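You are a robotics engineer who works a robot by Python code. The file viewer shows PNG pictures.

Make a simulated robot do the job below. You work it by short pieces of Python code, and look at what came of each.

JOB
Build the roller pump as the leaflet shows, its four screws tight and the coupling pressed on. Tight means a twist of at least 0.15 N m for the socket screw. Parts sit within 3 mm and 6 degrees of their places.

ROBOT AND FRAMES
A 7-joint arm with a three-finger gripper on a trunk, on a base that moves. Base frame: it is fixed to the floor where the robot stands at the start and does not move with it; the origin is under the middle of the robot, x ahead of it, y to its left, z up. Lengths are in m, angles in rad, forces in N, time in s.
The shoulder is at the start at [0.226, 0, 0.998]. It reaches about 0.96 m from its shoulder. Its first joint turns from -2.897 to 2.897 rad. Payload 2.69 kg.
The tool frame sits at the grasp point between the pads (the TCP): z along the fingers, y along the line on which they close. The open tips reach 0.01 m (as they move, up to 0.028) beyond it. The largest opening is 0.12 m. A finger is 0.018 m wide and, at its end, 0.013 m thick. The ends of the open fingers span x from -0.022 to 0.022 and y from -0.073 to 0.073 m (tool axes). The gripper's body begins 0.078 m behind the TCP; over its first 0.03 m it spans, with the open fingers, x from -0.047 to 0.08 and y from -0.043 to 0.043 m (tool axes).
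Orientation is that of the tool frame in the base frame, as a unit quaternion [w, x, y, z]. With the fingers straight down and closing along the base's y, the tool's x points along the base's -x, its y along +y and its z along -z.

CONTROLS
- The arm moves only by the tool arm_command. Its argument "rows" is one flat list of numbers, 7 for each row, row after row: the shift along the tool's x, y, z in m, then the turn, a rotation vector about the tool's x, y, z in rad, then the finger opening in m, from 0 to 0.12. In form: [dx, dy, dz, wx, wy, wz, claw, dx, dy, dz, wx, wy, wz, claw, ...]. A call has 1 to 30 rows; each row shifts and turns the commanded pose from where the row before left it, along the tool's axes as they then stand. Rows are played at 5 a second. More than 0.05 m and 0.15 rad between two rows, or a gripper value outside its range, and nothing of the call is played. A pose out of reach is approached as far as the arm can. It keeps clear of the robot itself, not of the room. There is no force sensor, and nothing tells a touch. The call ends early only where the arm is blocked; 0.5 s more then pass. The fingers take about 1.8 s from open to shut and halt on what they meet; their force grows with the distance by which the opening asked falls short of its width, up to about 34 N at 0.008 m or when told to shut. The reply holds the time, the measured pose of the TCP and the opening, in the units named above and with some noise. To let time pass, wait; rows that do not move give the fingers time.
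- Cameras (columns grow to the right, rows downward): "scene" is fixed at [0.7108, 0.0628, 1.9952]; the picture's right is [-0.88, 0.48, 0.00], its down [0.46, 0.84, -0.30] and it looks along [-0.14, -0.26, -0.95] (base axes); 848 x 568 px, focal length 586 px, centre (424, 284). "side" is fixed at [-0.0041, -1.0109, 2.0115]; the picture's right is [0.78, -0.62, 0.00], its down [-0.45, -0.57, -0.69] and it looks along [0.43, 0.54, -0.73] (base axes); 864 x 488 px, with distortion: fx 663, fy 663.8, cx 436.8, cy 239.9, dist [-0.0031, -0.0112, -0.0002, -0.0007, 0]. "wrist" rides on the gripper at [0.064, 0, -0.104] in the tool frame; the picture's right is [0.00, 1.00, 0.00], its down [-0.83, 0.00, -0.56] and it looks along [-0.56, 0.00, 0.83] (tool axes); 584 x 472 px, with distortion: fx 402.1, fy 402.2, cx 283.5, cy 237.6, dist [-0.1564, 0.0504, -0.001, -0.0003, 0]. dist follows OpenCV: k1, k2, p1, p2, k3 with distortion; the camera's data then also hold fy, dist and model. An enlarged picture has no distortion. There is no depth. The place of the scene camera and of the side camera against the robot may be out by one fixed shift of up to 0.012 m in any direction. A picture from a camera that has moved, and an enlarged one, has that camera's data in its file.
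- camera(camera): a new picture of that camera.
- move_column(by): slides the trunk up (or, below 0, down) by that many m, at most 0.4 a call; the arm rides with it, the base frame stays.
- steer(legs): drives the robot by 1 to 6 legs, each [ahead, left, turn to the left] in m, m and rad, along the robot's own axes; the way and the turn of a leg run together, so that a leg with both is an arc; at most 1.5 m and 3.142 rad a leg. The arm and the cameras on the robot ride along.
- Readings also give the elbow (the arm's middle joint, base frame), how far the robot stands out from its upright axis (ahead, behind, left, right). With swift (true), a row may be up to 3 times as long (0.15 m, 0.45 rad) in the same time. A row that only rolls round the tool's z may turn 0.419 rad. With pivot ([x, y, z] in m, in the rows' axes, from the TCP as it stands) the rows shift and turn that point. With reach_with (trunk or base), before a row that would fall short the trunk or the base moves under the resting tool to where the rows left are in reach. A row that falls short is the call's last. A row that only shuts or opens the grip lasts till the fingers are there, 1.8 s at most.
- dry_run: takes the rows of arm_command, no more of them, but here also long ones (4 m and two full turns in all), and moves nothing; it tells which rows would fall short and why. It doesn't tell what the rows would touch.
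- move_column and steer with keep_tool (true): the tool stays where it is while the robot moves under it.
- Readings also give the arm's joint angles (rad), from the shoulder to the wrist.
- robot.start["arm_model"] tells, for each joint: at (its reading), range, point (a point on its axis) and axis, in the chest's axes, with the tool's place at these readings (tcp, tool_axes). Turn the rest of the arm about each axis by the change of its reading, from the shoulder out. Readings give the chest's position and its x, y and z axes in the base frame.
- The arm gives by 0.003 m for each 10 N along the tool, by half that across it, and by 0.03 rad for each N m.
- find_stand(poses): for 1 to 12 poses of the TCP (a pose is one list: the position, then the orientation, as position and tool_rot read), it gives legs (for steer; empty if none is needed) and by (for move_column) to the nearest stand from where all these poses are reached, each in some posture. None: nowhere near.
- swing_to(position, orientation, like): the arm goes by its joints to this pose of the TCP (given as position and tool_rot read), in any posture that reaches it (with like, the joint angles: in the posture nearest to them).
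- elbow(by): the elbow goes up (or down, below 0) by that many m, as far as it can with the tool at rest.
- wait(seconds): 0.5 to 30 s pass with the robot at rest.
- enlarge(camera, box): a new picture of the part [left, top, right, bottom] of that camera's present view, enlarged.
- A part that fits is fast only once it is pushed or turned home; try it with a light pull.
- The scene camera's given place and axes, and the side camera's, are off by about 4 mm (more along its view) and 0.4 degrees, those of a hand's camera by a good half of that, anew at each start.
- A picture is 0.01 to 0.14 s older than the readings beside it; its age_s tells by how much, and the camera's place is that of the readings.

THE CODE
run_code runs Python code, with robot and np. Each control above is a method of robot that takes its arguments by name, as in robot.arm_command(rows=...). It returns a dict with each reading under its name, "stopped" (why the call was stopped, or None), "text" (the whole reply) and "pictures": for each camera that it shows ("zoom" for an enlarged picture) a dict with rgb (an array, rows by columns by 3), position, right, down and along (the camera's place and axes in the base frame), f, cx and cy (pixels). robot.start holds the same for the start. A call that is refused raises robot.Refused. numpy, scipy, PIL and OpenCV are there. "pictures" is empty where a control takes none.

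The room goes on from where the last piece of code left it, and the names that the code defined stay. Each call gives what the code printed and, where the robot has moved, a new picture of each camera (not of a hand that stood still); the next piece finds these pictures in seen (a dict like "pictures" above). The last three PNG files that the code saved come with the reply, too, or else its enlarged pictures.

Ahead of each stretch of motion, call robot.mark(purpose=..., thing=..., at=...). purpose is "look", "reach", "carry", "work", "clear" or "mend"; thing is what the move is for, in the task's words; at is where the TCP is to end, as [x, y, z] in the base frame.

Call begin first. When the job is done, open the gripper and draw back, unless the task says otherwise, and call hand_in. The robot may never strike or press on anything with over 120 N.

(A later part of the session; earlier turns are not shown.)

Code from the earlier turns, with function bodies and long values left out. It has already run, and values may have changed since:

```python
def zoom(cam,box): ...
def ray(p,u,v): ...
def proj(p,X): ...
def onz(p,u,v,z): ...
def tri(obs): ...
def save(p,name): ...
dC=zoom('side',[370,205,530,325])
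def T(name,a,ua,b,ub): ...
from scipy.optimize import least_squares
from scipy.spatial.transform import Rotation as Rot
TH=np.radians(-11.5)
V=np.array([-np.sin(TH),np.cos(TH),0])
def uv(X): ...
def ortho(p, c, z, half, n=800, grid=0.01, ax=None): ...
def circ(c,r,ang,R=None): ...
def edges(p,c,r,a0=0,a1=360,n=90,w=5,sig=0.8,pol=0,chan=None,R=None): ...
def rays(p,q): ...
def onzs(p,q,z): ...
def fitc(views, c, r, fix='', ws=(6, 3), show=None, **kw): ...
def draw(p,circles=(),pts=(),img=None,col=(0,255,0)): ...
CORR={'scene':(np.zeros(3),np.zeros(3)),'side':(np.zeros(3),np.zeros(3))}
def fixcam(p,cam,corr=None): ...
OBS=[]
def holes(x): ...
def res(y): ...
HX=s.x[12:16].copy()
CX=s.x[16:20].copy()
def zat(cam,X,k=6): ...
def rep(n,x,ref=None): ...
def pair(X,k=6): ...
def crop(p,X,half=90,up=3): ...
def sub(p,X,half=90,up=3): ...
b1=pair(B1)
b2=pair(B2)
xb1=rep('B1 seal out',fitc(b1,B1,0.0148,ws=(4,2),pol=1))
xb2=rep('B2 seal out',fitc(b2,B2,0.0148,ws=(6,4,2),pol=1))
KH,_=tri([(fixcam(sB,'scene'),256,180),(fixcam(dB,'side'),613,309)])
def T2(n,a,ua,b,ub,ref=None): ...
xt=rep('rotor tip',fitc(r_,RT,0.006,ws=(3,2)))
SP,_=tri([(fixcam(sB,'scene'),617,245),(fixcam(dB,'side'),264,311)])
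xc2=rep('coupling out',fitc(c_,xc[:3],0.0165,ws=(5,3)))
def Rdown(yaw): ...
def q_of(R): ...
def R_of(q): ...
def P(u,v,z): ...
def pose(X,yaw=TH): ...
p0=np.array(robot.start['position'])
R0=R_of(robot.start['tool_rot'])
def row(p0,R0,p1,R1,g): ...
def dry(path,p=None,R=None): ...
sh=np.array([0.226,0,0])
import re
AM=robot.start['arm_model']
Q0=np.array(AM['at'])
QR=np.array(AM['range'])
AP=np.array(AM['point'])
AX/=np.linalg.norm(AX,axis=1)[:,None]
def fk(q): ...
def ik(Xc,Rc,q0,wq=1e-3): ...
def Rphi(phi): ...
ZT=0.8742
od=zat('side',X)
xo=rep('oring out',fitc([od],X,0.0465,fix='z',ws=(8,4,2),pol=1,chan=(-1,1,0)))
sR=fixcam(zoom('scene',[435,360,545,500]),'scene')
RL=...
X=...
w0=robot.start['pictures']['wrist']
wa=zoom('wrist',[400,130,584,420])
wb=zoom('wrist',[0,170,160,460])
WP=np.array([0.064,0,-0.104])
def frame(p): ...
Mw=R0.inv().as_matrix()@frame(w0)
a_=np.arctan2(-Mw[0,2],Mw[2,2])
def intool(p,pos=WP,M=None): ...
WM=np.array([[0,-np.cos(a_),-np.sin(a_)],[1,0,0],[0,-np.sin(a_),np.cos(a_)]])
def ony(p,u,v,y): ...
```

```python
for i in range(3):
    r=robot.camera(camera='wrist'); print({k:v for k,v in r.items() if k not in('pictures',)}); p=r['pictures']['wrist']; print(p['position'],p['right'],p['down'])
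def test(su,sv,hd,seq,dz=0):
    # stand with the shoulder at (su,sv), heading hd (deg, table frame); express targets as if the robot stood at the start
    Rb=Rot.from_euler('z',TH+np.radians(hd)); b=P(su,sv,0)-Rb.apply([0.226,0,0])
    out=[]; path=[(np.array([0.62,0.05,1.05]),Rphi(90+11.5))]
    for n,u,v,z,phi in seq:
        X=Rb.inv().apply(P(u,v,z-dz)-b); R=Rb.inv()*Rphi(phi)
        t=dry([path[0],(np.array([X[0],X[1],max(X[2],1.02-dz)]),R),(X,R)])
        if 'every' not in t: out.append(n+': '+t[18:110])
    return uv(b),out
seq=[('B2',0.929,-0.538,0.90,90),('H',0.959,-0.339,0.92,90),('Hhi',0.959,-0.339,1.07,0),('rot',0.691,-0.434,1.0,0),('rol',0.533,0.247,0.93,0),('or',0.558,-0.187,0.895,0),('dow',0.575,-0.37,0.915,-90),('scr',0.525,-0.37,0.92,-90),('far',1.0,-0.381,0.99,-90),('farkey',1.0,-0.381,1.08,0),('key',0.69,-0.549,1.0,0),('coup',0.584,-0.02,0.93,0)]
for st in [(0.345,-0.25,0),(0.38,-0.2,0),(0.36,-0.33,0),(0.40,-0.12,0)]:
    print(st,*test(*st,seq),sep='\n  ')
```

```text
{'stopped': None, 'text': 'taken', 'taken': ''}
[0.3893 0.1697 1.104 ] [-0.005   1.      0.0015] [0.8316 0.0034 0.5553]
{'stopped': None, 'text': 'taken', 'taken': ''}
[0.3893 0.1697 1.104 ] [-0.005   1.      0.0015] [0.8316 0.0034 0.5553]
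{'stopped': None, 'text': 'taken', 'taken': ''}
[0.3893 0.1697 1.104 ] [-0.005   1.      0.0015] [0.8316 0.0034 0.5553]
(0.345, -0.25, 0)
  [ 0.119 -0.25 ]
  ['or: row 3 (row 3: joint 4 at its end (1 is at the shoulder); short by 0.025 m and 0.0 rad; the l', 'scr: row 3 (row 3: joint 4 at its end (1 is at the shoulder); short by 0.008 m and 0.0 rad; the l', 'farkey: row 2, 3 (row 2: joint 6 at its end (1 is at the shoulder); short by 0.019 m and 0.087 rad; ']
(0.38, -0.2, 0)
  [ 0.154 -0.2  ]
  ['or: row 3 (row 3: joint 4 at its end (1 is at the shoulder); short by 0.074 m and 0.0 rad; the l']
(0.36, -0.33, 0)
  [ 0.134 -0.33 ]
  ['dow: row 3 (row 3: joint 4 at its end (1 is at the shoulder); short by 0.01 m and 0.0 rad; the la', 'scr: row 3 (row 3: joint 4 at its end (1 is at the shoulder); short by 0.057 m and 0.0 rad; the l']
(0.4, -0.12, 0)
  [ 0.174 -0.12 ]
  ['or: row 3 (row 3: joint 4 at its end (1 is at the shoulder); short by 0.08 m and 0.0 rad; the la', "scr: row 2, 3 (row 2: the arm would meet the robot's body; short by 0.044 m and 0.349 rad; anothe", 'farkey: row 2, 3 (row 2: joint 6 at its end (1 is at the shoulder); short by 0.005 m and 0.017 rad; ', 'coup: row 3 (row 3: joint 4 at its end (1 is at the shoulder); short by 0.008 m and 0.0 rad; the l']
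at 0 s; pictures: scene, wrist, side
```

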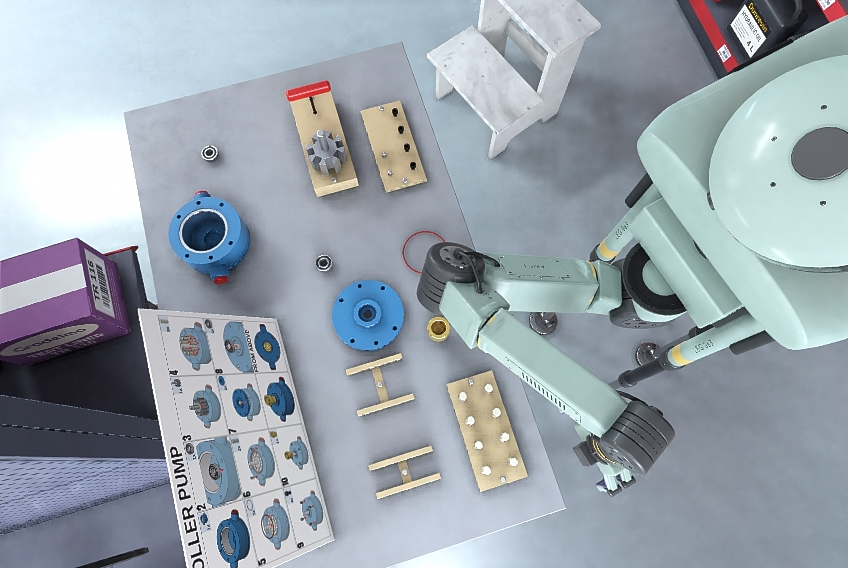

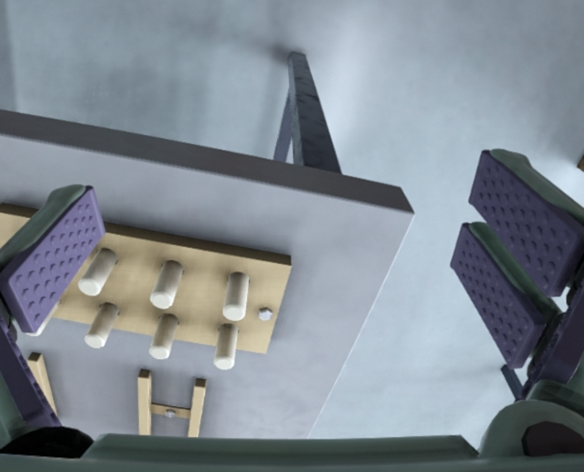

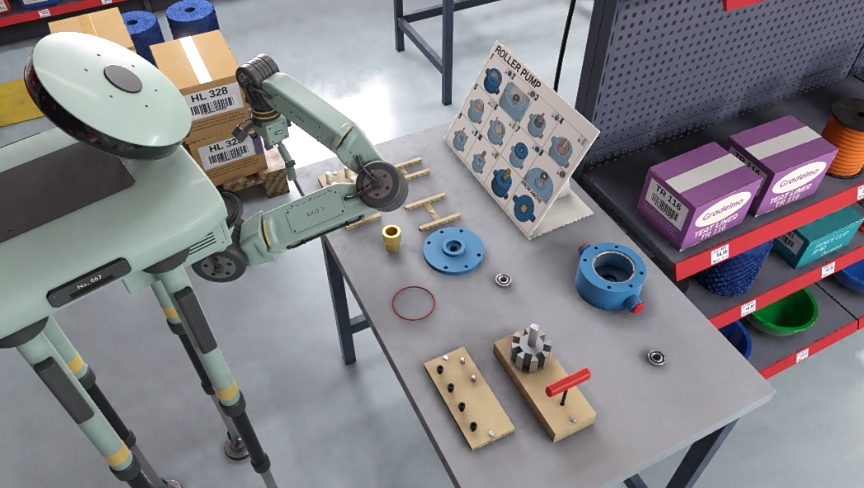

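```python
LOG=[]
def note(r,show=True):
    global LAST
    LAST=r; LOG.append({k:v for k,v in r.items() if k not in('pictures','text')})
    if show: print({k:v for k,v in r.items() if k not in('pictures','text','chest axes','stands out')})
    return r
def leg_to(cur,tgt):
    d=Rot.from_euler('z',-cur[2]).apply([tgt[0]-cur[0],tgt[1]-cur[1],0])[:2]; th=tgt[2]-cur[2]
    Vm=np.eye(2) if abs(th)<1e-6 else np.array([[np.sin(th),-(1-np.cos(th))],[1-np.cos(th),np.sin(th)]])/th
    a=np.linalg.solve(Vm,d); return [float(a[0]),float(a[1]),float(th)]
b=P(0.37-0.226,-0.37,0); leg=leg_to([0,0,0],[b[0],b[1],TH]); print(leg,b)
robot.mark(purpose='reach',thing='first bearing',at=[float(x) for x in P(0.598,-0.2,1.0)])
r=note(robot.steer(legs=[leg])); print(r['text'])
```

```text
[0.10638436742018753, -0.3832083504069001, -0.2007128639793479] [ 0.0673 -0.3913  0.    ]
{'stopped': None, 't': 3.6, 'position': [0.5456, -0.3176, 1.0002], 'tool_rot': [0.0, 0.099, 0.995, 0.0], 'grip_width': 0.12, 'joint angles': [0.564, 1.82, -0.913, 2.264, -0.932, 1.873, -1.255], 'elbow': [0.5606, -0.6567, 1.1088], 'trunk travel left (down, up)': [-0.575, 0.038], 'robot x, y, heading': [0.0685, -0.3946, -0.2], 'chest position': [0.1901, -0.4178, 0.9984]}
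t: 3.6
position: [0.5456, -0.3176, 1.0002]
tool_rot: [0.0, 0.099, 0.995, 0.0]
grip_width: 0.12
joint angles: [0.564, 1.82, -0.913, 2.264, -0.932, 1.873, -1.255]
elbow: [0.5606, -0.6567, 1.1088]
trunk travel left (down, up): [-0.575, 0.038]
robot x, y, heading: [0.0685, -0.3946, -0.2]
stands out: [0.605, 0.306, 0.306, 0.306]
chest position: [0.1901, -0.4178, 0.9984]
chest axes: [[0.9802, -0.198, -0.0001], [0.198, 0.9802, -0.0003], [0.0001, 0.0003, 1.0]]
at 4 s; pictures: scene, wrist, side
```

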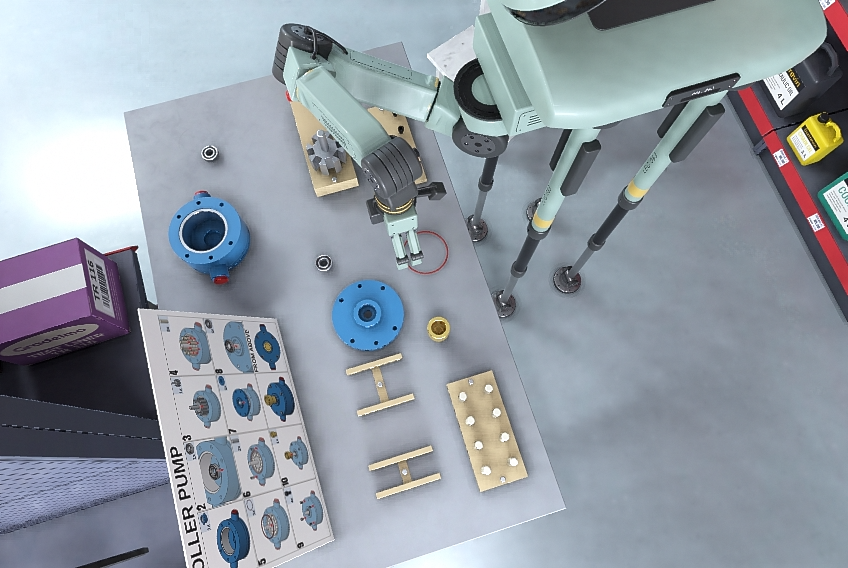

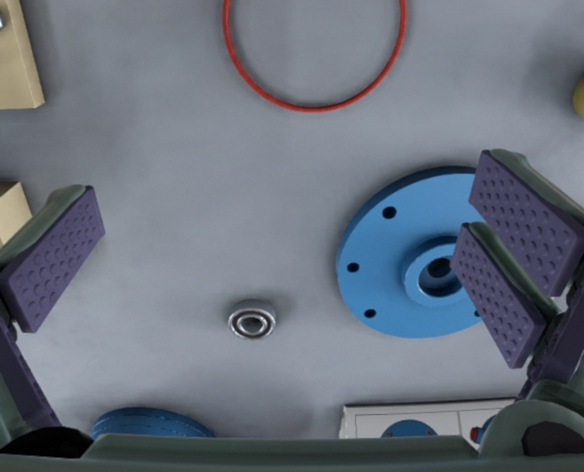

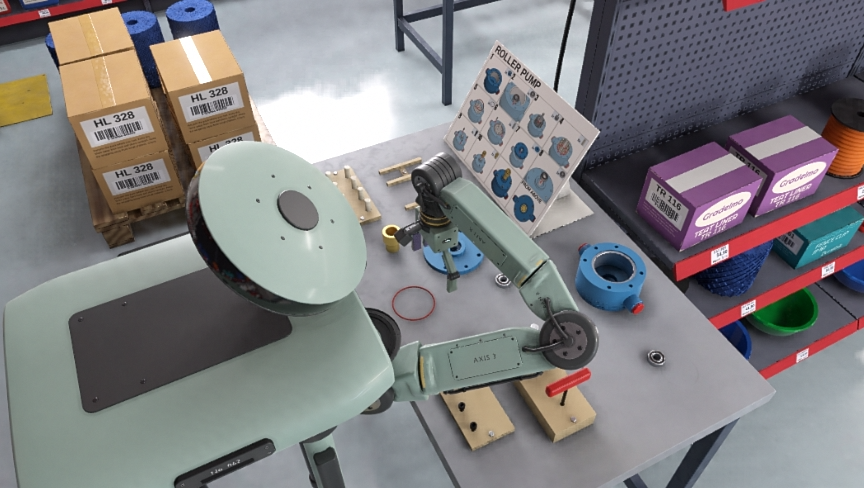

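```python
w=seen['wrist']; pm=np.array(LAST['position']); Rm=R_of(LAST['tool_rot'])
print(Rm.inv().as_matrix()@frame(w), Rm.inv().apply(w['position']-pm))
print(Rot.from_matrix(frame(w)@WM.T).as_quat())
WC=[np.zeros(3),np.zeros(3)]
def fixw(p,corr=None):
    dp,dr=corr or WC; q=dict(p); raw=p.get('raw') or {k:np.array(p[k],float) for k in('position','right','down','along')}
    q['raw']=raw; q['cam']='wrist'; M=frame(raw); Rt=M@WM.T
    q['Rt']=Rt; q['pt']=raw['position']-Rt@WP
    q['position']=raw['position']+Rt@dp; q['right'],q['down'],q['along']=(Rt@Rot.from_rotvec(dr).as_matrix()@WM).T
    return q
def wpic(): return fixw(robot.camera(camera='wrist')['pictures']['wrist'])
def wz(X,k=4,w=None):
    w=w or wpic(); u,v=(proj(w,X)[0] if len(X)==3 else X); bw,bh=584/k,472/k
    l=min(max(u-bw/2,0),584-bw); t=min(max(v-bh/2,0),472-bh)
    return fixw(zoom('wrist',[l,t,l+bw,t+bh]))
w=fixw(w)
z1=wz((252,320),4,w); z2=wz((400,260),2.5,w); z3=wz((315,60),2.5,w)
X=onz(w,252,322,0.885); x=rep('B1 w',fitc([z1],X,0.0148,fix='z',ws=(10,4,2),pol=1),xb1); x=rep('B1 w',fitc([z1],x[:3],0.01483,fix='r',ws=(3,2),pol=1),xb1)
for px,i in [((389,212),1),((353,267),0),((370,313),5)]:
    X=onz(w,*px,CX[2]); rep('hole',fitc([z2],X,0.0044,fix='z',pol=1,n=40),holes(CX)[i])
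xx=rep('cover',fitc([(z2,dict(a0=-130,a1=-20))],x[:3]-xb1[:3]+CX[:3],0.07,fix='z',ws=(6,3)),CX)
xx=rep('oring',fitc([z3],x[:3]-xb1[:3]+xo[:3],0.0466,fix='z',ws=(12,4),pol=1,chan=(-1,1,0)),xo)
save(draw(z1,[x]),'a.png'); save(z2,'b.png'); save(draw(z3,[xx]),'c.png')
```

```text
[[ 0.0044 -0.8315 -0.5556]
 [ 1.      0.0041  0.0018]
 [ 0.0007 -0.5556  0.8315]] [ 0.0643  0.0011 -0.1027]
[ 0.0968  0.9953 -0.0005  0.0011]
B1 w [ 700.04 -371.62  885.     15.15] err 0.044 ('rel uvz', array([ 0.45,  0.52, -0.07]))
B1 w [ 695.37 -370.17  889.68   14.83] err 0.047 ('rel uvz', array([-4.41,  1.02,  4.61]))
hole [ 618.78 -263.15  886.7     4.65] err 0.032 ('rel uvz', array([-2.54,  3.35,  0.  ]))
hole [ 657.71 -289.93  886.7     4.31] err 0.017 ('rel uvz', array([-1.36,  2.72,  0.  ]))
hole [ 704.24 -281.3   886.7     4.61] err 0.008 ('rel uvz', array([-0.03,  3.17,  0.  ]))
cover [ 666.52 -231.45  891.32   70.13] err 0.013 ('rel uvz', array([-4.78,  1.79,  4.61]))
oring [ 503.36 -292.01  880.31   46.9 ] err 0.007 ('rel uvz', array([-6.23,  1.41,  4.61]))
at 4 s; pictures: a.png, b.png, c.png
```

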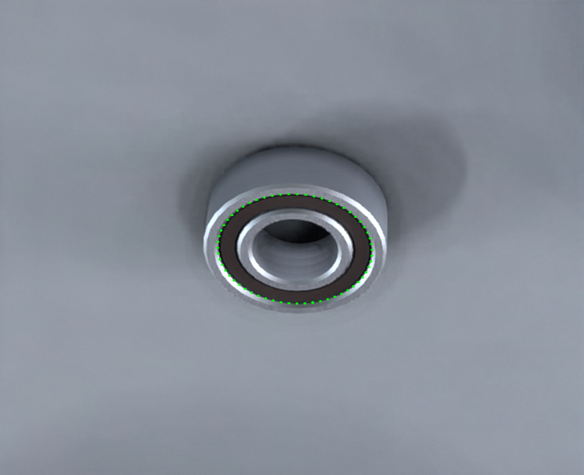

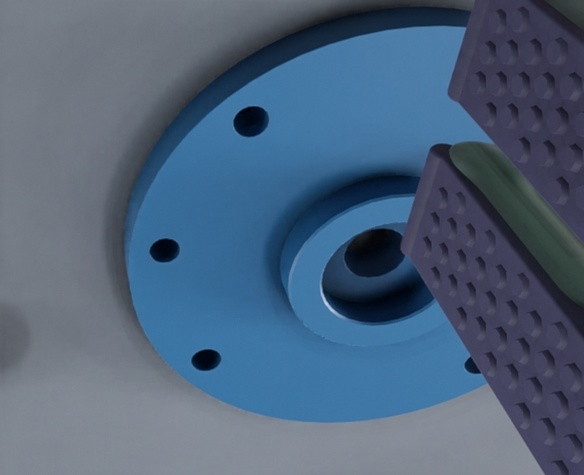

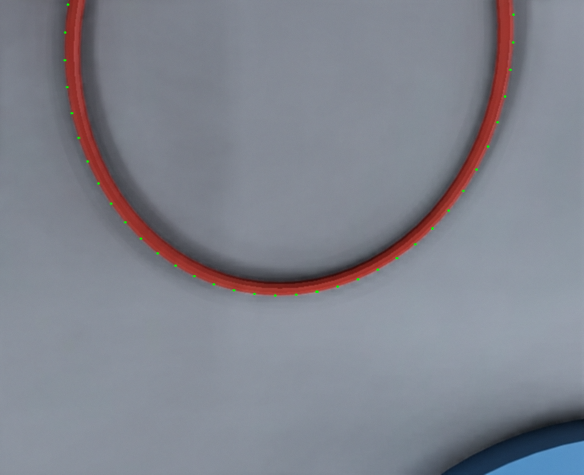

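```python
from scipy.interpolate import PchipInterpolator, CubicSpline
from scipy.spatial.transform import Slerp
CMD={'p':np.array([0.5456,-0.3177,1.0]),'R':Rdown(-0.1995),'g':0.12,'phi':180+np.degrees(-0.1995-TH)}
def mark(purpose,thing,at): robot.mark(purpose=purpose,thing=thing,at=[round(float(x),4) for x in at])
def send(poses,show=True,**kw):
    # poses: list of (p,R,g), one per row
    r=None
    for i in range(0,len(poses),30):
        rows=[]; p,R=CMD['p'],CMD['R']
        for p1,R1,g in poses[i:i+30]:
            rows+=row(p,R,p1,R1,g); p,R=p1,R1
        r=robot.arm_command(rows=[float(x) for x in rows],**kw); CMD.update(p=np.array(p),R=R,g=g)
        note(r,False); LOG[-1]['cmd']=(np.array(p),R)
        if r['stopped'] or 'short' in r['text']:
            print('!!!',r['text']); break
    if show: status()
    return r
def status():
    r=LAST; pm=np.array(r['position']); e=pm-CMD['p']; er=(R_of(r['tool_rot'])*CMD['R'].inv()).as_rotvec()
    print('t',r['t'],'uvz',np.round(np.r_[uv(pm),pm[2]],4),'err uvz mm',np.round(1000*np.r_[uv(e),e[2]],1),'rot mrad',np.round(1000*np.r_[uv(er),er[2]],1),'g',r['grip_width'],'elbow',np.round(np.r_[uv(r['elbow']),r['elbow'][2]],3),'q',r['joint angles'],'trunk',r['trunk travel left (down, up)'][1],r['stopped'])
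TILT=[Rot.identity()]
def plan(way,phi=None,g=None,vmax=0.042,wmax=0.13,ease=0.35,rnd=0.03,gspan=(0,1),pspan=(0,1),nmin=1,tilt=None):
    # way: points after the present one; corners are rounded; the hand turns and the fingers move on the way
    pts=[CMD['p']]+[np.array(x,float) for x in way]; dense=[pts[0]]
    for i in range(1,len(pts)):
        if i<len(pts)-1:
            a,b,c=pts[i-1:i+2]; la,lc=np.linalg.norm(b-a),np.linalg.norm(c-b); rr=rnd[i-1] if np.ndim(rnd) else rnd
            ra,rc=min(rr,la*(0.5 if i>1 else 0.9)),min(rr,lc*(0.5 if i<len(pts)-2 else 0.9))
            A=b+(a-b)/max(la,1e-9)*ra; Cc=b+(c-b)/max(lc,1e-9)*rc
            for s in np.linspace(0,1,15): dense.append((1-s)**2*A+2*s*(1-s)*b+s*s*Cc)
        else: dense.append(pts[i])
    dense=np.array(dense); S=np.r_[0,np.cumsum(np.linalg.norm(np.diff(dense,axis=0),axis=1)+1e-12)]; L=S[-1]
    ph0=CMD['phi']; ph1=ph0 if phi is None else phi; g0=CMD['g']; g1=g0 if g is None else g
    T0=CMD['R']*Rphi(ph0).inv(); T1=T0 if tilt is None else tilt; sl=Slerp([0,1],Rot.concatenate([T0,T1]))
    dphi=abs(np.radians(ph1-ph0))+(T1*T0.inv()).magnitude()
    n=max(nmin,int(np.ceil(L/vmax)),int(np.ceil(dphi/wmax/(pspan[1]-pspan[0]))))
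    while True:
        k=np.arange(n)+0.5; m=min(3.0,max(n*ease,1e-6)); v=np.minimum(1,np.minimum(k,n-k)/m) if ease else np.ones(n)
        f=np.cumsum(v)/v.sum(); f0=np.r_[0,f]; fp=np.clip((f0-pspan[0])/(pspan[1]-pspan[0]),0,1)
        if np.diff(f0).max()*L<=vmax+1e-9 and np.diff(fp).max()*dphi<=wmax+1e-9: break
        n+=1
    out=[]
    for s,sp in zip(f,fp[1:]):
        X=np.array([np.interp(s*L,S,dense[:,j]) for j in range(3)]); sg=np.clip((s-gspan[0])/(gspan[1]-gspan[0]),0,1)
        out.append((X,sl(min(sp,1))*Rphi(ph0+(ph1-ph0)*sp),g0+(g1-g0)*sg))
    return out,ph1
def check(poses):
    rows=[]; p,R=CMD['p'],CMD['R']; st=max(1,int(np.ceil(len(poses)/28)))
    for p1,R1,g in poses[st-1::st]+[poses[-1]]:
        rows+=row(p,R,p1,R1,g); p,R=p1,R1
    return robot.dry_run(rows=[float(x) for x in rows])['text']
def go(way,phi=None,g=None,show=True,chk=True,**kw):
    poses,ph=plan(way,phi,g,**kw)
    if chk:
        t=check(poses)
        if 'every row' not in t: raise RuntimeError(t)
    r=send(poses,show); CMD['phi']=ph
    return r
def grip(g,show=True): return send([(CMD['p'],CMD['R'],g)],show)
SH=np.array([-0.004,0.003,0.004])   # first guess: fixed cameras -> robot
B2=xb2[:3]+SH
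mark('reach','first bearing',[*B2[:2],0.955])
note(robot.elbow(by=0.12),False); status()
poses,_=plan([P(0.80,-0.30,1.05),[*B2[:2],1.02],[*B2[:2],0.955]],phi=90,g=0.055,rnd=[0.12,0.05]); print(len(poses),check(poses))
```

```text
t 4.9 uvz [ 0.5988 -0.2024  1.0009] err uvz mm [0.8 0.2 0.9] rot mrad [0.  0.  1.2] g 0.12 elbow [ 0.591 -0.561  1.214] q [0.82, 2.159, -1.002, 2.262, -0.777, 1.562, -1.527] trunk 0.038 None
16 every row is in reach
at 5 s; pictures: scene, wrist, side
```

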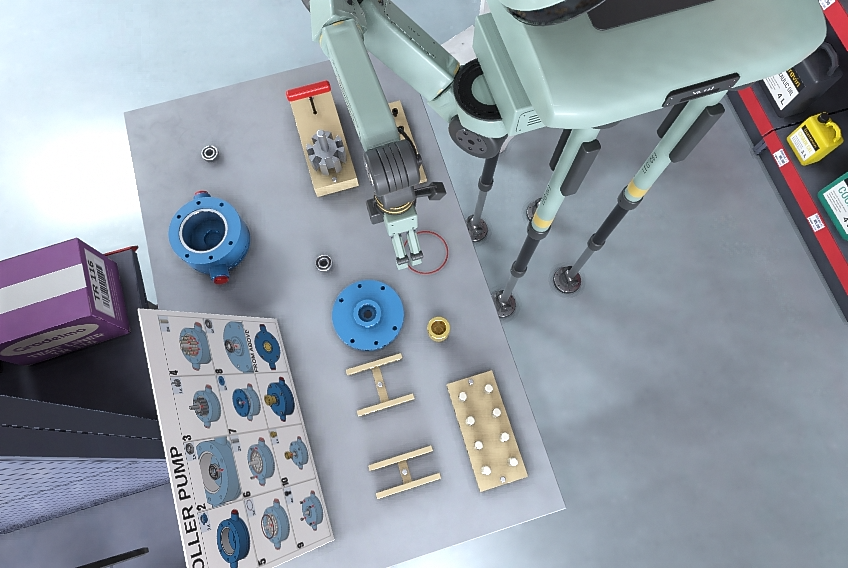

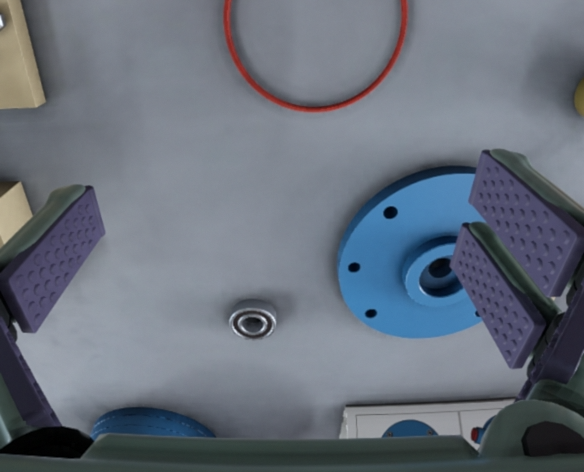

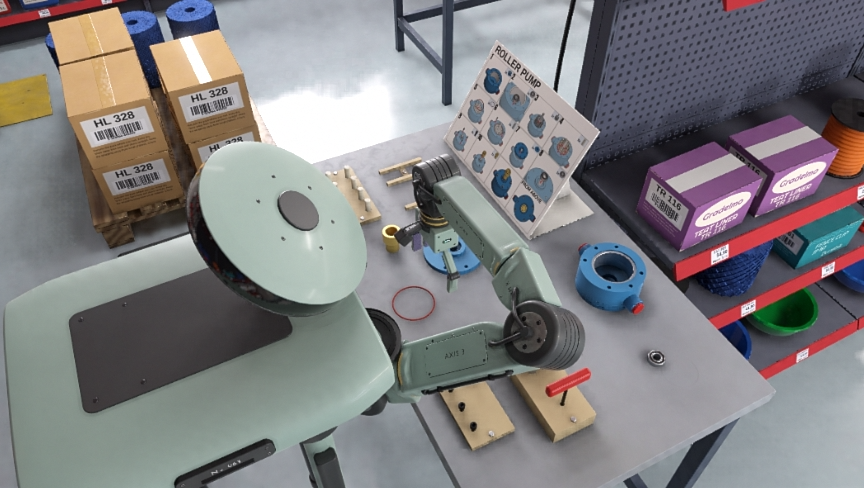

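```python
VIEWS=[]
w=fixw(seen['wrist']); print(w['pt'],LAST['position'],Rot.from_matrix(w['Rt']).as_quat())
go([P(0.86,-0.29,1.05)],phi=135,g=0.09)
w=wpic(); print(w['pt'],LAST['position'],(Rot.from_matrix(w['Rt'])*CMD['R'].inv()).as_rotvec())
```

```text
[ 0.546  -0.3169  0.999 ] [0.5464, -0.3177, 1.0009] [ 0.0969  0.9953 -0.0006  0.0009]
t 7.3 uvz [ 0.8605 -0.29    1.0483] err uvz mm [ 0.5  0.  -1.7] rot mrad [ 1.2  3.8 -3.8] g 0.0902 elbow [ 0.628 -0.547  1.177] q [0.707, 2.07, -1.319, 1.506, -1.068, 1.824, -1.422] trunk 0.038 None
[ 0.7853 -0.4565  1.0474] [0.7854, -0.4557, 1.0483] [-0.0009  0.0028  0.0007]
at 7 s; pictures: scene, wrist, side
```

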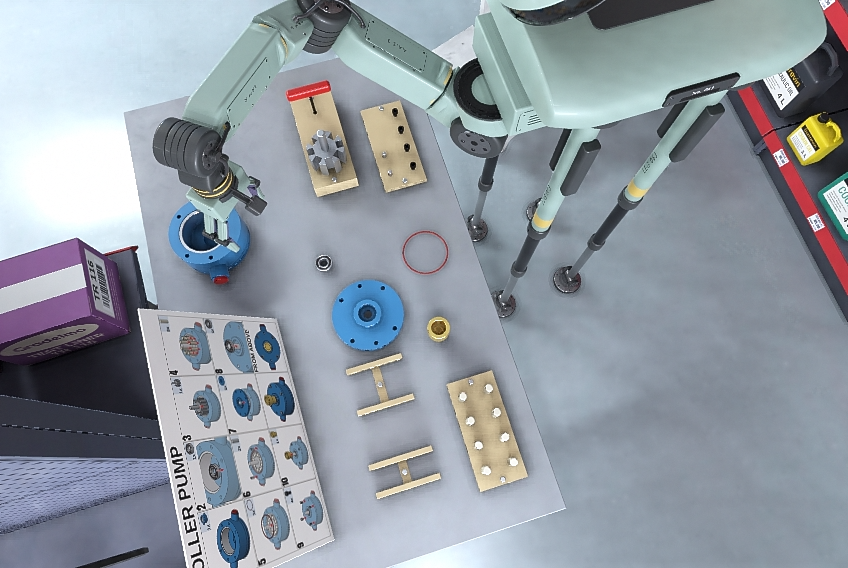

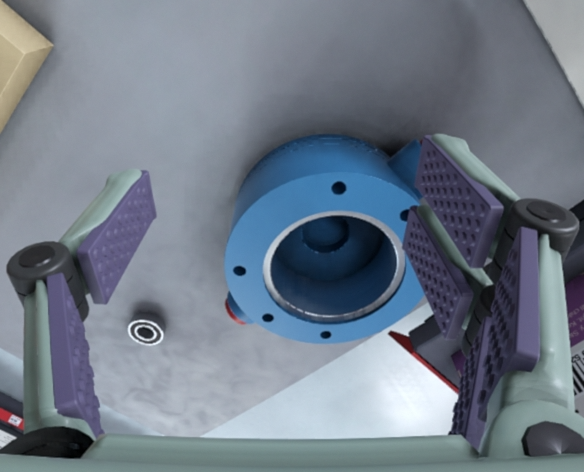

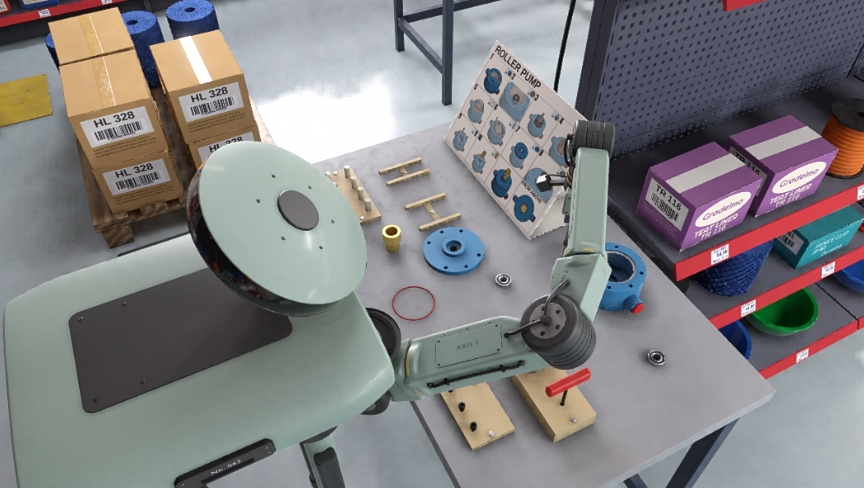

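```python
def strip(p): return {k:v for k,v in p.items() if k!='rgb'}
PO=[]  # (picture data, name, pixel, sigma)
def addobs(p,name,X,s=0.3): PO.append((strip(p),name,proj(p,X)[0],s))
for (a,ua,b,ub),n in zip(OBS,['H%d'%i for i in range(6)]+['C%d'%i for i in range(6)]):
    PO.append((strip(fixcam(a,'scene')),n,ua,0.25)); PO.append((strip(fixcam(b,'side')),n,ub,0.25))
for n,bb,x in (('B1',b1,xb1),('B2',b2,xb2)):
    for p in bb: addobs(p,n,fitc([p],x[:3],0.0148,fix='z',ws=(3,2),pol=1)[:3],0.4)
X=onz(z1,296,250,0.8897); addobs(z1,'B1',fitc([z1],X,0.0148,fix='z',ws=(6,3),pol=1)[:3],0.6)
for px,i in [((251,121),1),((164,250),0),((206,359),5)]:
    addobs(z2,'C%d'%i,fitc([z2],onz(z2,*px,0.891),0.0044,fix='z',pol=1,n=40)[:3],0.5)
def hole_w(w,X,r=0.00425,k=6,ws=(14,5,3),pol=1,**kw):
    z=wz(X,k,w); x=fitc([z],X,r,fix='z',ws=ws,pol=pol,n=60,**kw); return z,x
for px,i in [((339,188),2),((239,271),1),((267,318),0),((326,335),5)]:
    z,x=hole_w(w,onz(w,*px,0.945)); rep('H%d'%i,x,holes(HX)[i]); addobs(z,'H%d'%i,x[:3],0.8)
z,x=hole_w(w,onz(w,145,332,0.889),0.0148,ws=(6,3)); rep('B2',x,xb2); addobs(z,'B2',x[:3],0.8); save(draw(z,[x]),'a.png')
OBJ={'H':HX.copy(),'C':CX.copy(),'B1':xb1[:3].copy(),'B2':xb2[:3].copy()}
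def pt_of(n,O):
    if n in O: return O[n][:3]
    return holes(O[n[:-1]])[int(n[-1])]
def refix(p,y):
    return fixw(p,(y[12:15],y[15:18])) if p['cam']=='wrist' else fixcam(p,p['cam'],(y[0:3],y[3:6]) if p['cam']=='scene' else (y[6:9],y[9:12]))
def bundle(show=True):
    keys=list(OBJ); x0=np.concatenate([*CORR['scene'],*CORR['side'],*WC]+[OBJ[k] for k in keys])
    def un(y):
        O={}; i=18
        for k in keys: O[k]=y[i:i+len(OBJ[k])]; i+=len(OBJ[k])
        return O
    def res(y):
        O=un(y); r=[]
        for p,n,px,s in PO: r+=list((proj(refix(p,y),pt_of(n,O))[0]-px)/s)
        r+=list((y[0:3]-y[6:9])/0.005)+list((y[0:3]+y[6:9])/0.016)+list(y[3:6]/0.005)+list(y[9:12]/0.005)+list(y[12:15]/0.002)+list(y[15:18]/0.003)
        r.append((O['B1'][2]-O['B2'][2])/0.0002)
        return np.array(r)
    s=least_squares(res,x0,x_scale=1e-3,loss='soft_l1',f_scale=2); y=s.x
    CORR['scene']=(y[0:3],y[3:6]); CORR['side']=(y[6:9],y[9:12]); WC[:]=[y[12:15],y[15:18]]; OBJ.update({k:v.copy() for k,v in un(y).items()})
    sd=np.sqrt(np.diag(np.linalg.inv(s.jac.T@s.jac)))
    if show:
        print('cams',np.round(y[:18]*1000,1)); print('sd wrist',np.round(sd[12:18]*1000,2),'sd H',np.round(sd[18:22]*1000,2)); print({k:np.round(v,4) for k,v in OBJ.items()})
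        rr=s.fun[:2*len(PO)].reshape(-1,2); print('rms',np.sqrt((rr**2).mean()),[(PO[i][1],np.round(rr[i],1)) for i in range(len(PO)) if np.abs(rr[i]).max()>2.0])
bundle()
def pads(g,w=None):
    za=fixw(zoom('wrist',[292,100,584,336])); zb=fixw(zoom('wrist',[0,100,292,336])); return za,zb
za,zb=pads(0.09); save(za,'b.png'); save(zb,'c.png')
```

```text
H2 [ 833.01 -471.74  945.      4.32] err 0.026 ('rel uvz', array([-6.03,  0.22,  4.41]))
H1 [ 816.   -555.3   945.      4.33] err 0.03 ('rel uvz', array([-6.24, -0.2 ,  4.41]))
H0 [ 854.23 -581.26  945.      4.33] err 0.033 ('rel uvz', array([-6.07, -0.54,  4.41]))
H5 [ 899.5  -572.56  945.      4.3 ] err 0.034 ('rel uvz', array([-5.82, -0.66,  4.41]))
B2 [ 796.   -713.53  889.     14.87] err 0.054 ('rel uvz', array([-6.46, -2.03,  4.06]))
cams [-5.3  4.6  6.4  2.3 -0.9 -5.1 -6.   2.9  3.6 -1.5 -0.7 -1.9  0.7 -0.   0.3 -1.1  2.4 -1.6]
sd wrist [0.8  0.42 1.96 1.45 1.6  2.05] sd H [0.38 0.79 2.01 2.04]
{'H': array([ 0.8654, -0.5203,  0.9454, -0.2004]), 'C': array([ 0.6647, -0.2309,  0.8915, -0.2094]), 'B1': array([ 0.6931, -0.369 ,  0.89  ]), 'B2': array([ 0.7956, -0.7098,  0.8899])}
rms 0.3410344083515469 []
at 7 s; pictures: a.png, b.png, c.png
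```

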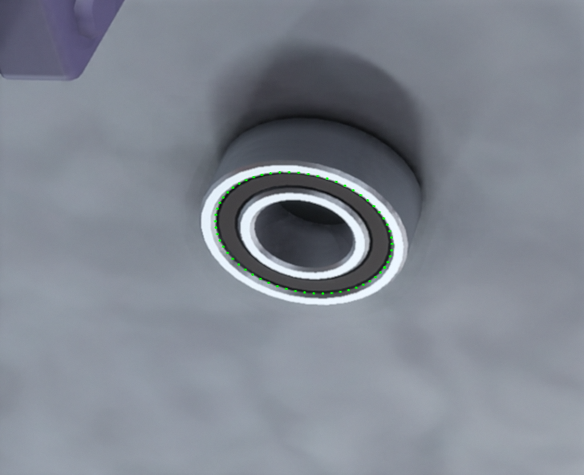

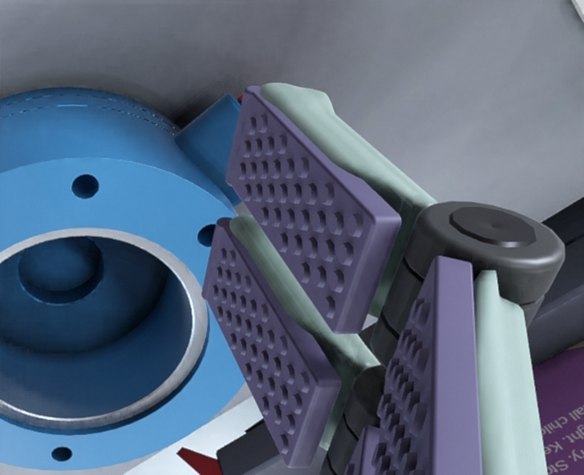

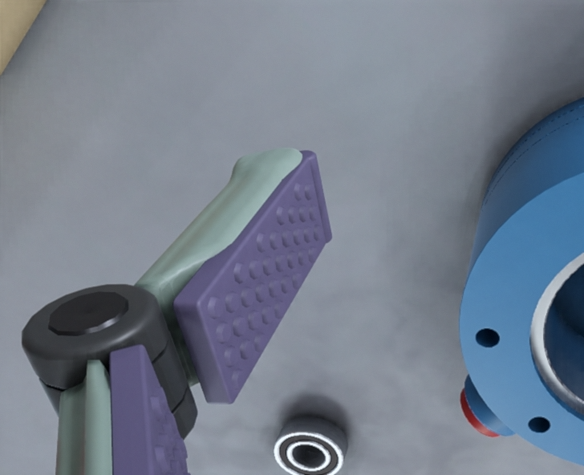

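```python
def tl(p):
    q=dict(p); q['position']=WP+WC[0]; q['right'],q['down'],q['along']=(Rot.from_rotvec(WC[1]).as_matrix()@WM).T; return q
for px in [(246,87),(225,181),(378,222),(333,333),(218,220),(202,294),(319,386),(291,467)]: print(np.round(1000*ony(tl(za),*px,0.045),1))
for px in [(315,151),(331,238),(196,310),(234,402)]: print(np.round(1000*ony(tl(zb),*px,-0.045),1))
def cur():
    w=wpic(); e=w['pt']-CMD['p']; er=(Rot.from_matrix(w['Rt'])*CMD['R'].inv()).as_rotvec()
    print('cam-cmd uvz mm',np.round(1000*np.r_[uv(e),e[2]],2),'rot mrad',np.round(1000*np.r_[uv(er),er[2]],1)); return w
B2=OBJ['B2']
go([[*B2[:2],1.01],[*B2[:2],0.94]],phi=90,g=0.05,rnd=0.06)
w=cur()
```

```text
[23.1 45.  18.1]
[ 4.9 45.  19. ]
[ 24.2  45.  -31.2]
[  7.   45.  -29.8]
[-3.2 45.  18.5]
[-20.8  45.   19. ]
[ -1.3  45.  -30.6]
[-17.2  45.  -30.5]
[ 10.8 -45.   18.4]
[ -6.8 -45.   17.5]
[ 11.9 -45.  -31.4]
[ -4.5 -45.  -30. ]
t 9.9 uvz [ 0.9219 -0.5363  0.9382] err uvz mm [ 0.8  0.7 -1.8] rot mrad [-0.3  2.8 -1.9] g 0.0494 elbow [ 0.578 -0.639  1.121] q [1.018, 1.916, -1.524, 1.377, -1.237, 1.681, -1.183] trunk 0.038 None
cam-cmd uvz mm [-0.51 -1.33 -2.66] rot mrad [-2.3  2.9  3.8]
at 10 s; pictures: scene, wrist, side
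```

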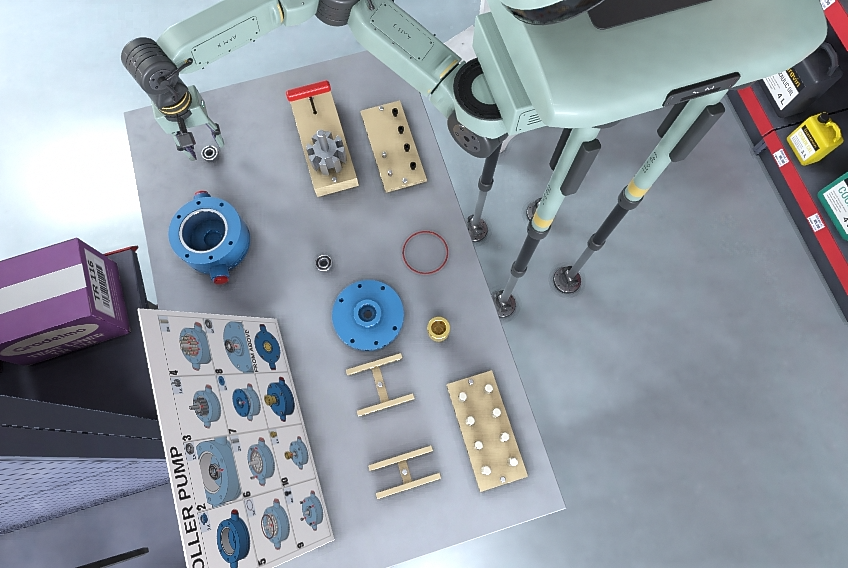

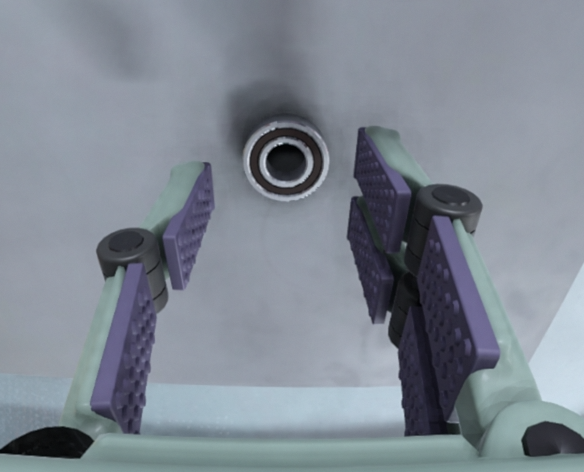

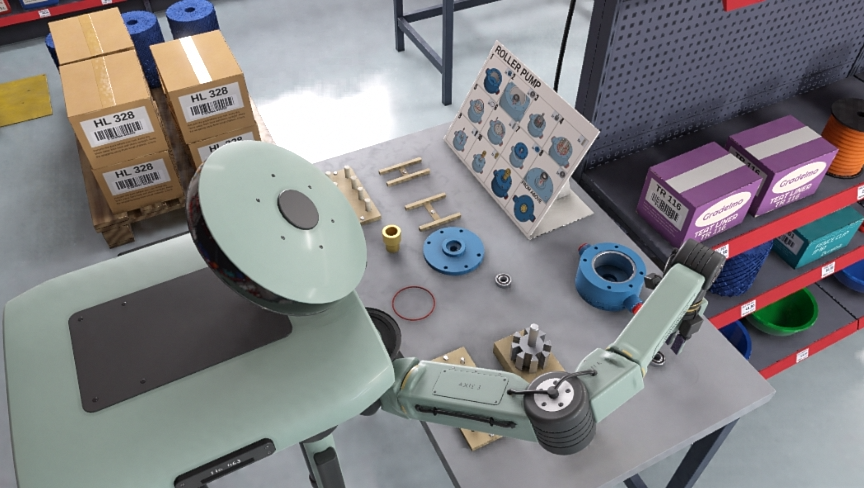

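```python
z,x=hole_w(w,onz(w,286,160,0.89),0.0148,k=4,ws=(10,4,3)); rep('B2',x,OBJ['B2']); addobs(z,'B2',x[:3],1.0)
x=fitc([z],x[:3],0.01483,fix='r',ws=(3,2),pol=1); rep('B2 r fixed',x,OBJ['B2'])
za=fixw(zoom('wrist',[320,110,466,228])); zb=fixw(zoom('wrist',[120,140,266,258]))
save(np.hstack([zb['rgb'],za['rgb']]),'a.png')
fs=zat('scene',w['pt']); fd=zat('side',w['pt'])
def padpts(g,zt,pt,Rt):
    L=[(22,g/2,zt),(4,g/2,zt),(-4,g/2,zt),(-22,g/2,zt),(9,-g/2,zt),(-9,-g/2,zt)]
    return [pt+Rt@np.array(l)/1000 for l in L]
fs=sub(fs,w['pt'],150,3); save(draw(fs,pts=padpts(50,26,w['pt'],w['Rt'])),'b.png')
```

```text
B2 [ 795.89 -710.53  890.     14.77] err 0.024 ('rel uvz', array([ 0.42, -0.63,  0.06]))
B2 r fixed [ 795.84 -710.81  889.32   14.83] err 0.024 ('rel uvz', array([ 0.42, -0.92, -0.63]))
at 10 s; pictures: a.png, b.png
```

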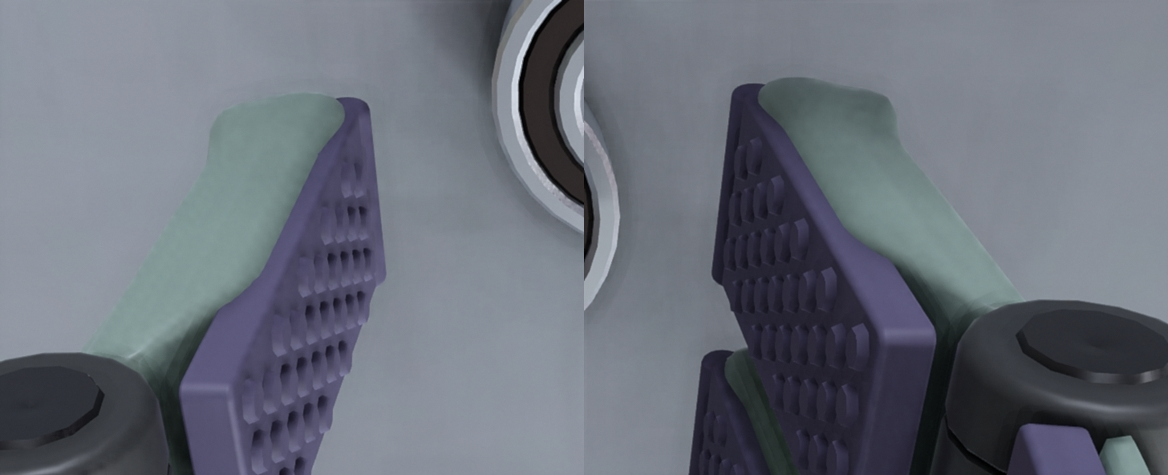

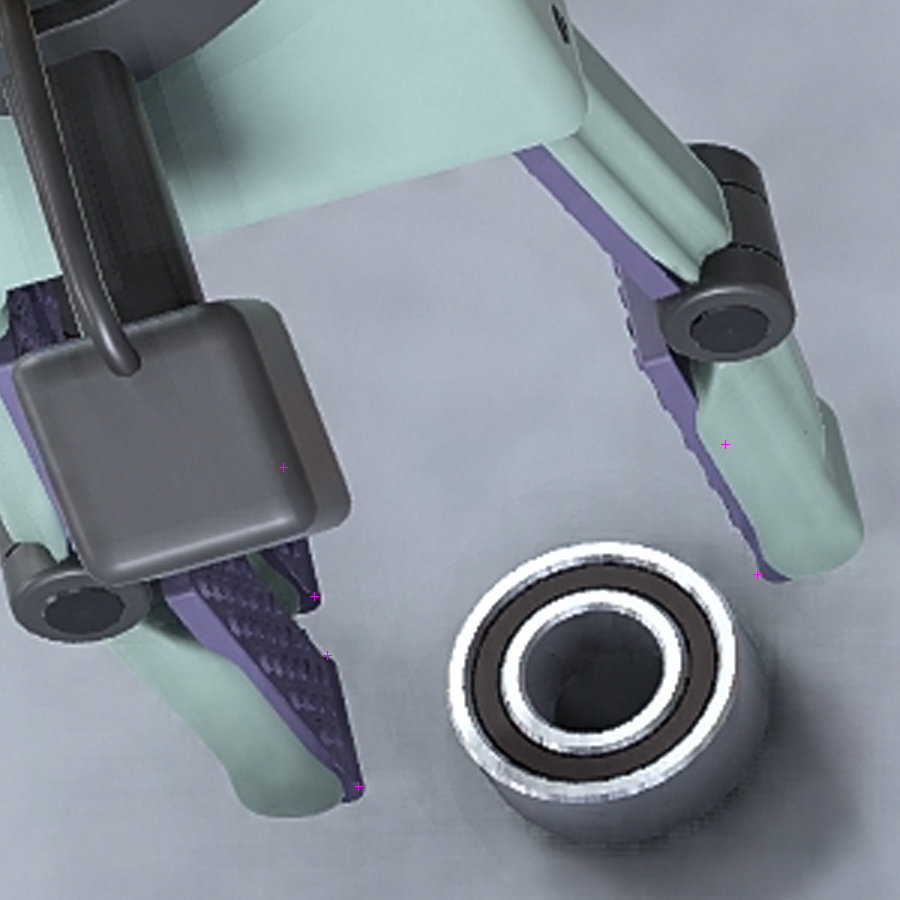

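```python
bundle()
w=fixw(w); za=fixw(za); zb=fixw(zb); fs=fixcam(fs,'scene')
def totool(X,w): return w['Rt'].T@(np.array(X)-w['pt'])
for a,b in [((za,149,86),(fs,362,798)),((za,128,280),(fs,334,660)),((zb,369,100),(fs,766,579))]:
    X,e=tri([a,b]); print(np.round(1000*totool(X,w),1),e)
for px in [(149,86),(127,282),(119,353)]: print(np.round(1000*ony(tl(za),*px,0.025),1))
for px in [(369,100),(386,281)]: print(np.round(1000*ony(tl(zb),*px,-0.025),1))
def onx(p,u,v,x):
    o,d=ray(p,u,v); return o+d*(x-o[0])/d[0]
print(np.round(1000*onx(tl(za),149,86,0.022),1),np.round(1000*onx(tl(za),127,282,0.004),1),np.round(1000*onx(tl(zb),369,100,0.009),1),np.round(1000*onx(tl(zb),386,281,-0.009),1))
print(np.round(1000*onx(tl(za),306,100,0.022),1), 'B2 in tool',np.round(1000*totool(OBJ['B2'],w),2))
```

```text
cams [-5.9  5.   6.1  1.6 -0.4 -3.8 -5.2  1.4  3.6 -1.  -0.5 -0.5  1.2 -0.6  0.1 -1.2  1.3 -3.2]
sd wrist [0.7  0.35 1.95 1.32 1.48 2.04] sd H [0.32 0.76 1.99 1.96]
{'H': array([ 0.865 , -0.5201,  0.9457, -0.199 ]), 'C': array([ 0.6639, -0.2311,  0.8921, -0.208 ]), 'B1': array([ 0.6925, -0.3691,  0.8905]), 'B2': array([ 0.7955, -0.7099,  0.8904])}
rms 0.46043920563699015 []
[22.8 24.9 27. ] [0.00011731357756334393, 0.00011731357756318317]
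[ 4.6 24.5 26.1] [0.00013511919505283858, 0.00013511919505292602]
[ 10.  -25.7  26. ] [0.00032865529236947614, 0.00032865529236951837]
[22.4 25.  28.2]
[ 3.3 25.  28.5]
[-4.3 25.  28.6]
[ 11.6 -25.   23.1]
[ -6.1 -25.   22.2]
[22.  25.2 29.3] [ 4.  24.7 27.1] [  9.  -26.2  29.1] [ -9.  -26.   27.3]
[22.  38.3 25.7] B2 in tool [ 1.37  0.54 46.93]
at 10 s; pictures: none, as the robot has not moved
```

```python
OFF={'p':np.zeros(3),'tilt':Rot.identity()}
FC=np.array([0.0006,-0.0004,0])
def cur(show=True):
    w=wpic(); e=w['pt']-CMD['p']; er=(Rot.from_matrix(w['Rt'])*CMD['R'].inv()).as_rotvec(); OFF['p']=e; OFF['er']=er
    if show: print('cam-cmd uvz mm',np.round(1000*np.r_[uv(e),e[2]],2),'rot mrad',np.round(1000*np.r_[uv(er),er[2]],1),'pt uvz',np.round(np.r_[uv(w['pt']),w['pt'][2]],4))
    return w
def aim(X,phi=None,loc=FC):
    # commanded TCP place that puts the tool point loc at X
    R=Rphi(CMD['phi'] if phi is None else phi); return np.array(X,float)-R.apply(loc)-OFF['p']
def tipz(g): return float(np.interp(g,[0,0.015,0.035,0.05,0.07,0.09,0.105,0.12],[0.0275,0.028,0.0278,0.027,0.0235,0.0187,0.0135,0.0075]))
w=cur(); ZT=OBJ['B2'][2]-0.011
tg=aim([*OBJ['B2'][:2],ZT+0.005+tipz(0.035)]); mark('reach','first bearing',tg)
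go([tg],g=0.044,vmax=0.015)
w=cur(); print(np.round(1000*totool(OBJ['B2'],w),2))
grip(0.028); w=cur()
z=wz(OBJ['B2'],3,w); save(z,'a.png'); save(sub(zat('scene',w['pt']),w['pt']-[0,0,0.01],120,3),'b.png')
```

```text
cam-cmd uvz mm [-0.51 -1.33 -2.66] rot mrad [-2.3  2.9  3.8] pt uvz [ 0.9206 -0.5383  0.9373]
t 10.7 uvz [ 0.9224 -0.537   0.9144] err uvz mm [ 0.4 -0.7 -0.5] rot mrad [-0.3  2.8  1. ] g 0.0435 elbow [ 0.578 -0.643  1.11 ] q [1.025, 1.887, -1.546, 1.408, -1.262, 1.646, -1.171] trunk 0.038 None
cam-cmd uvz mm [-0.93  0.27 -1.55] rot mrad [-3.4  2.5  5.4] pt uvz [ 0.921  -0.536   0.9133]
[-0.93  0.08 22.91]
t 11.5 uvz [ 0.9224 -0.5367  0.9145] err uvz mm [ 0.5 -0.4 -0.4] rot mrad [-0.3  2.8  1. ] g 0.0345 elbow [ 0.578 -0.643  1.11 ] q [1.023, 1.887, -1.546, 1.408, -1.262, 1.646, -1.171] trunk 0.038 None
cam-cmd uvz mm [-0.87  0.6  -1.45] rot mrad [-3.3  2.3  5.5] pt uvz [ 0.9211 -0.5357  0.9134]
at 12 s; pictures: scene, wrist, side, a.png, b.png
```

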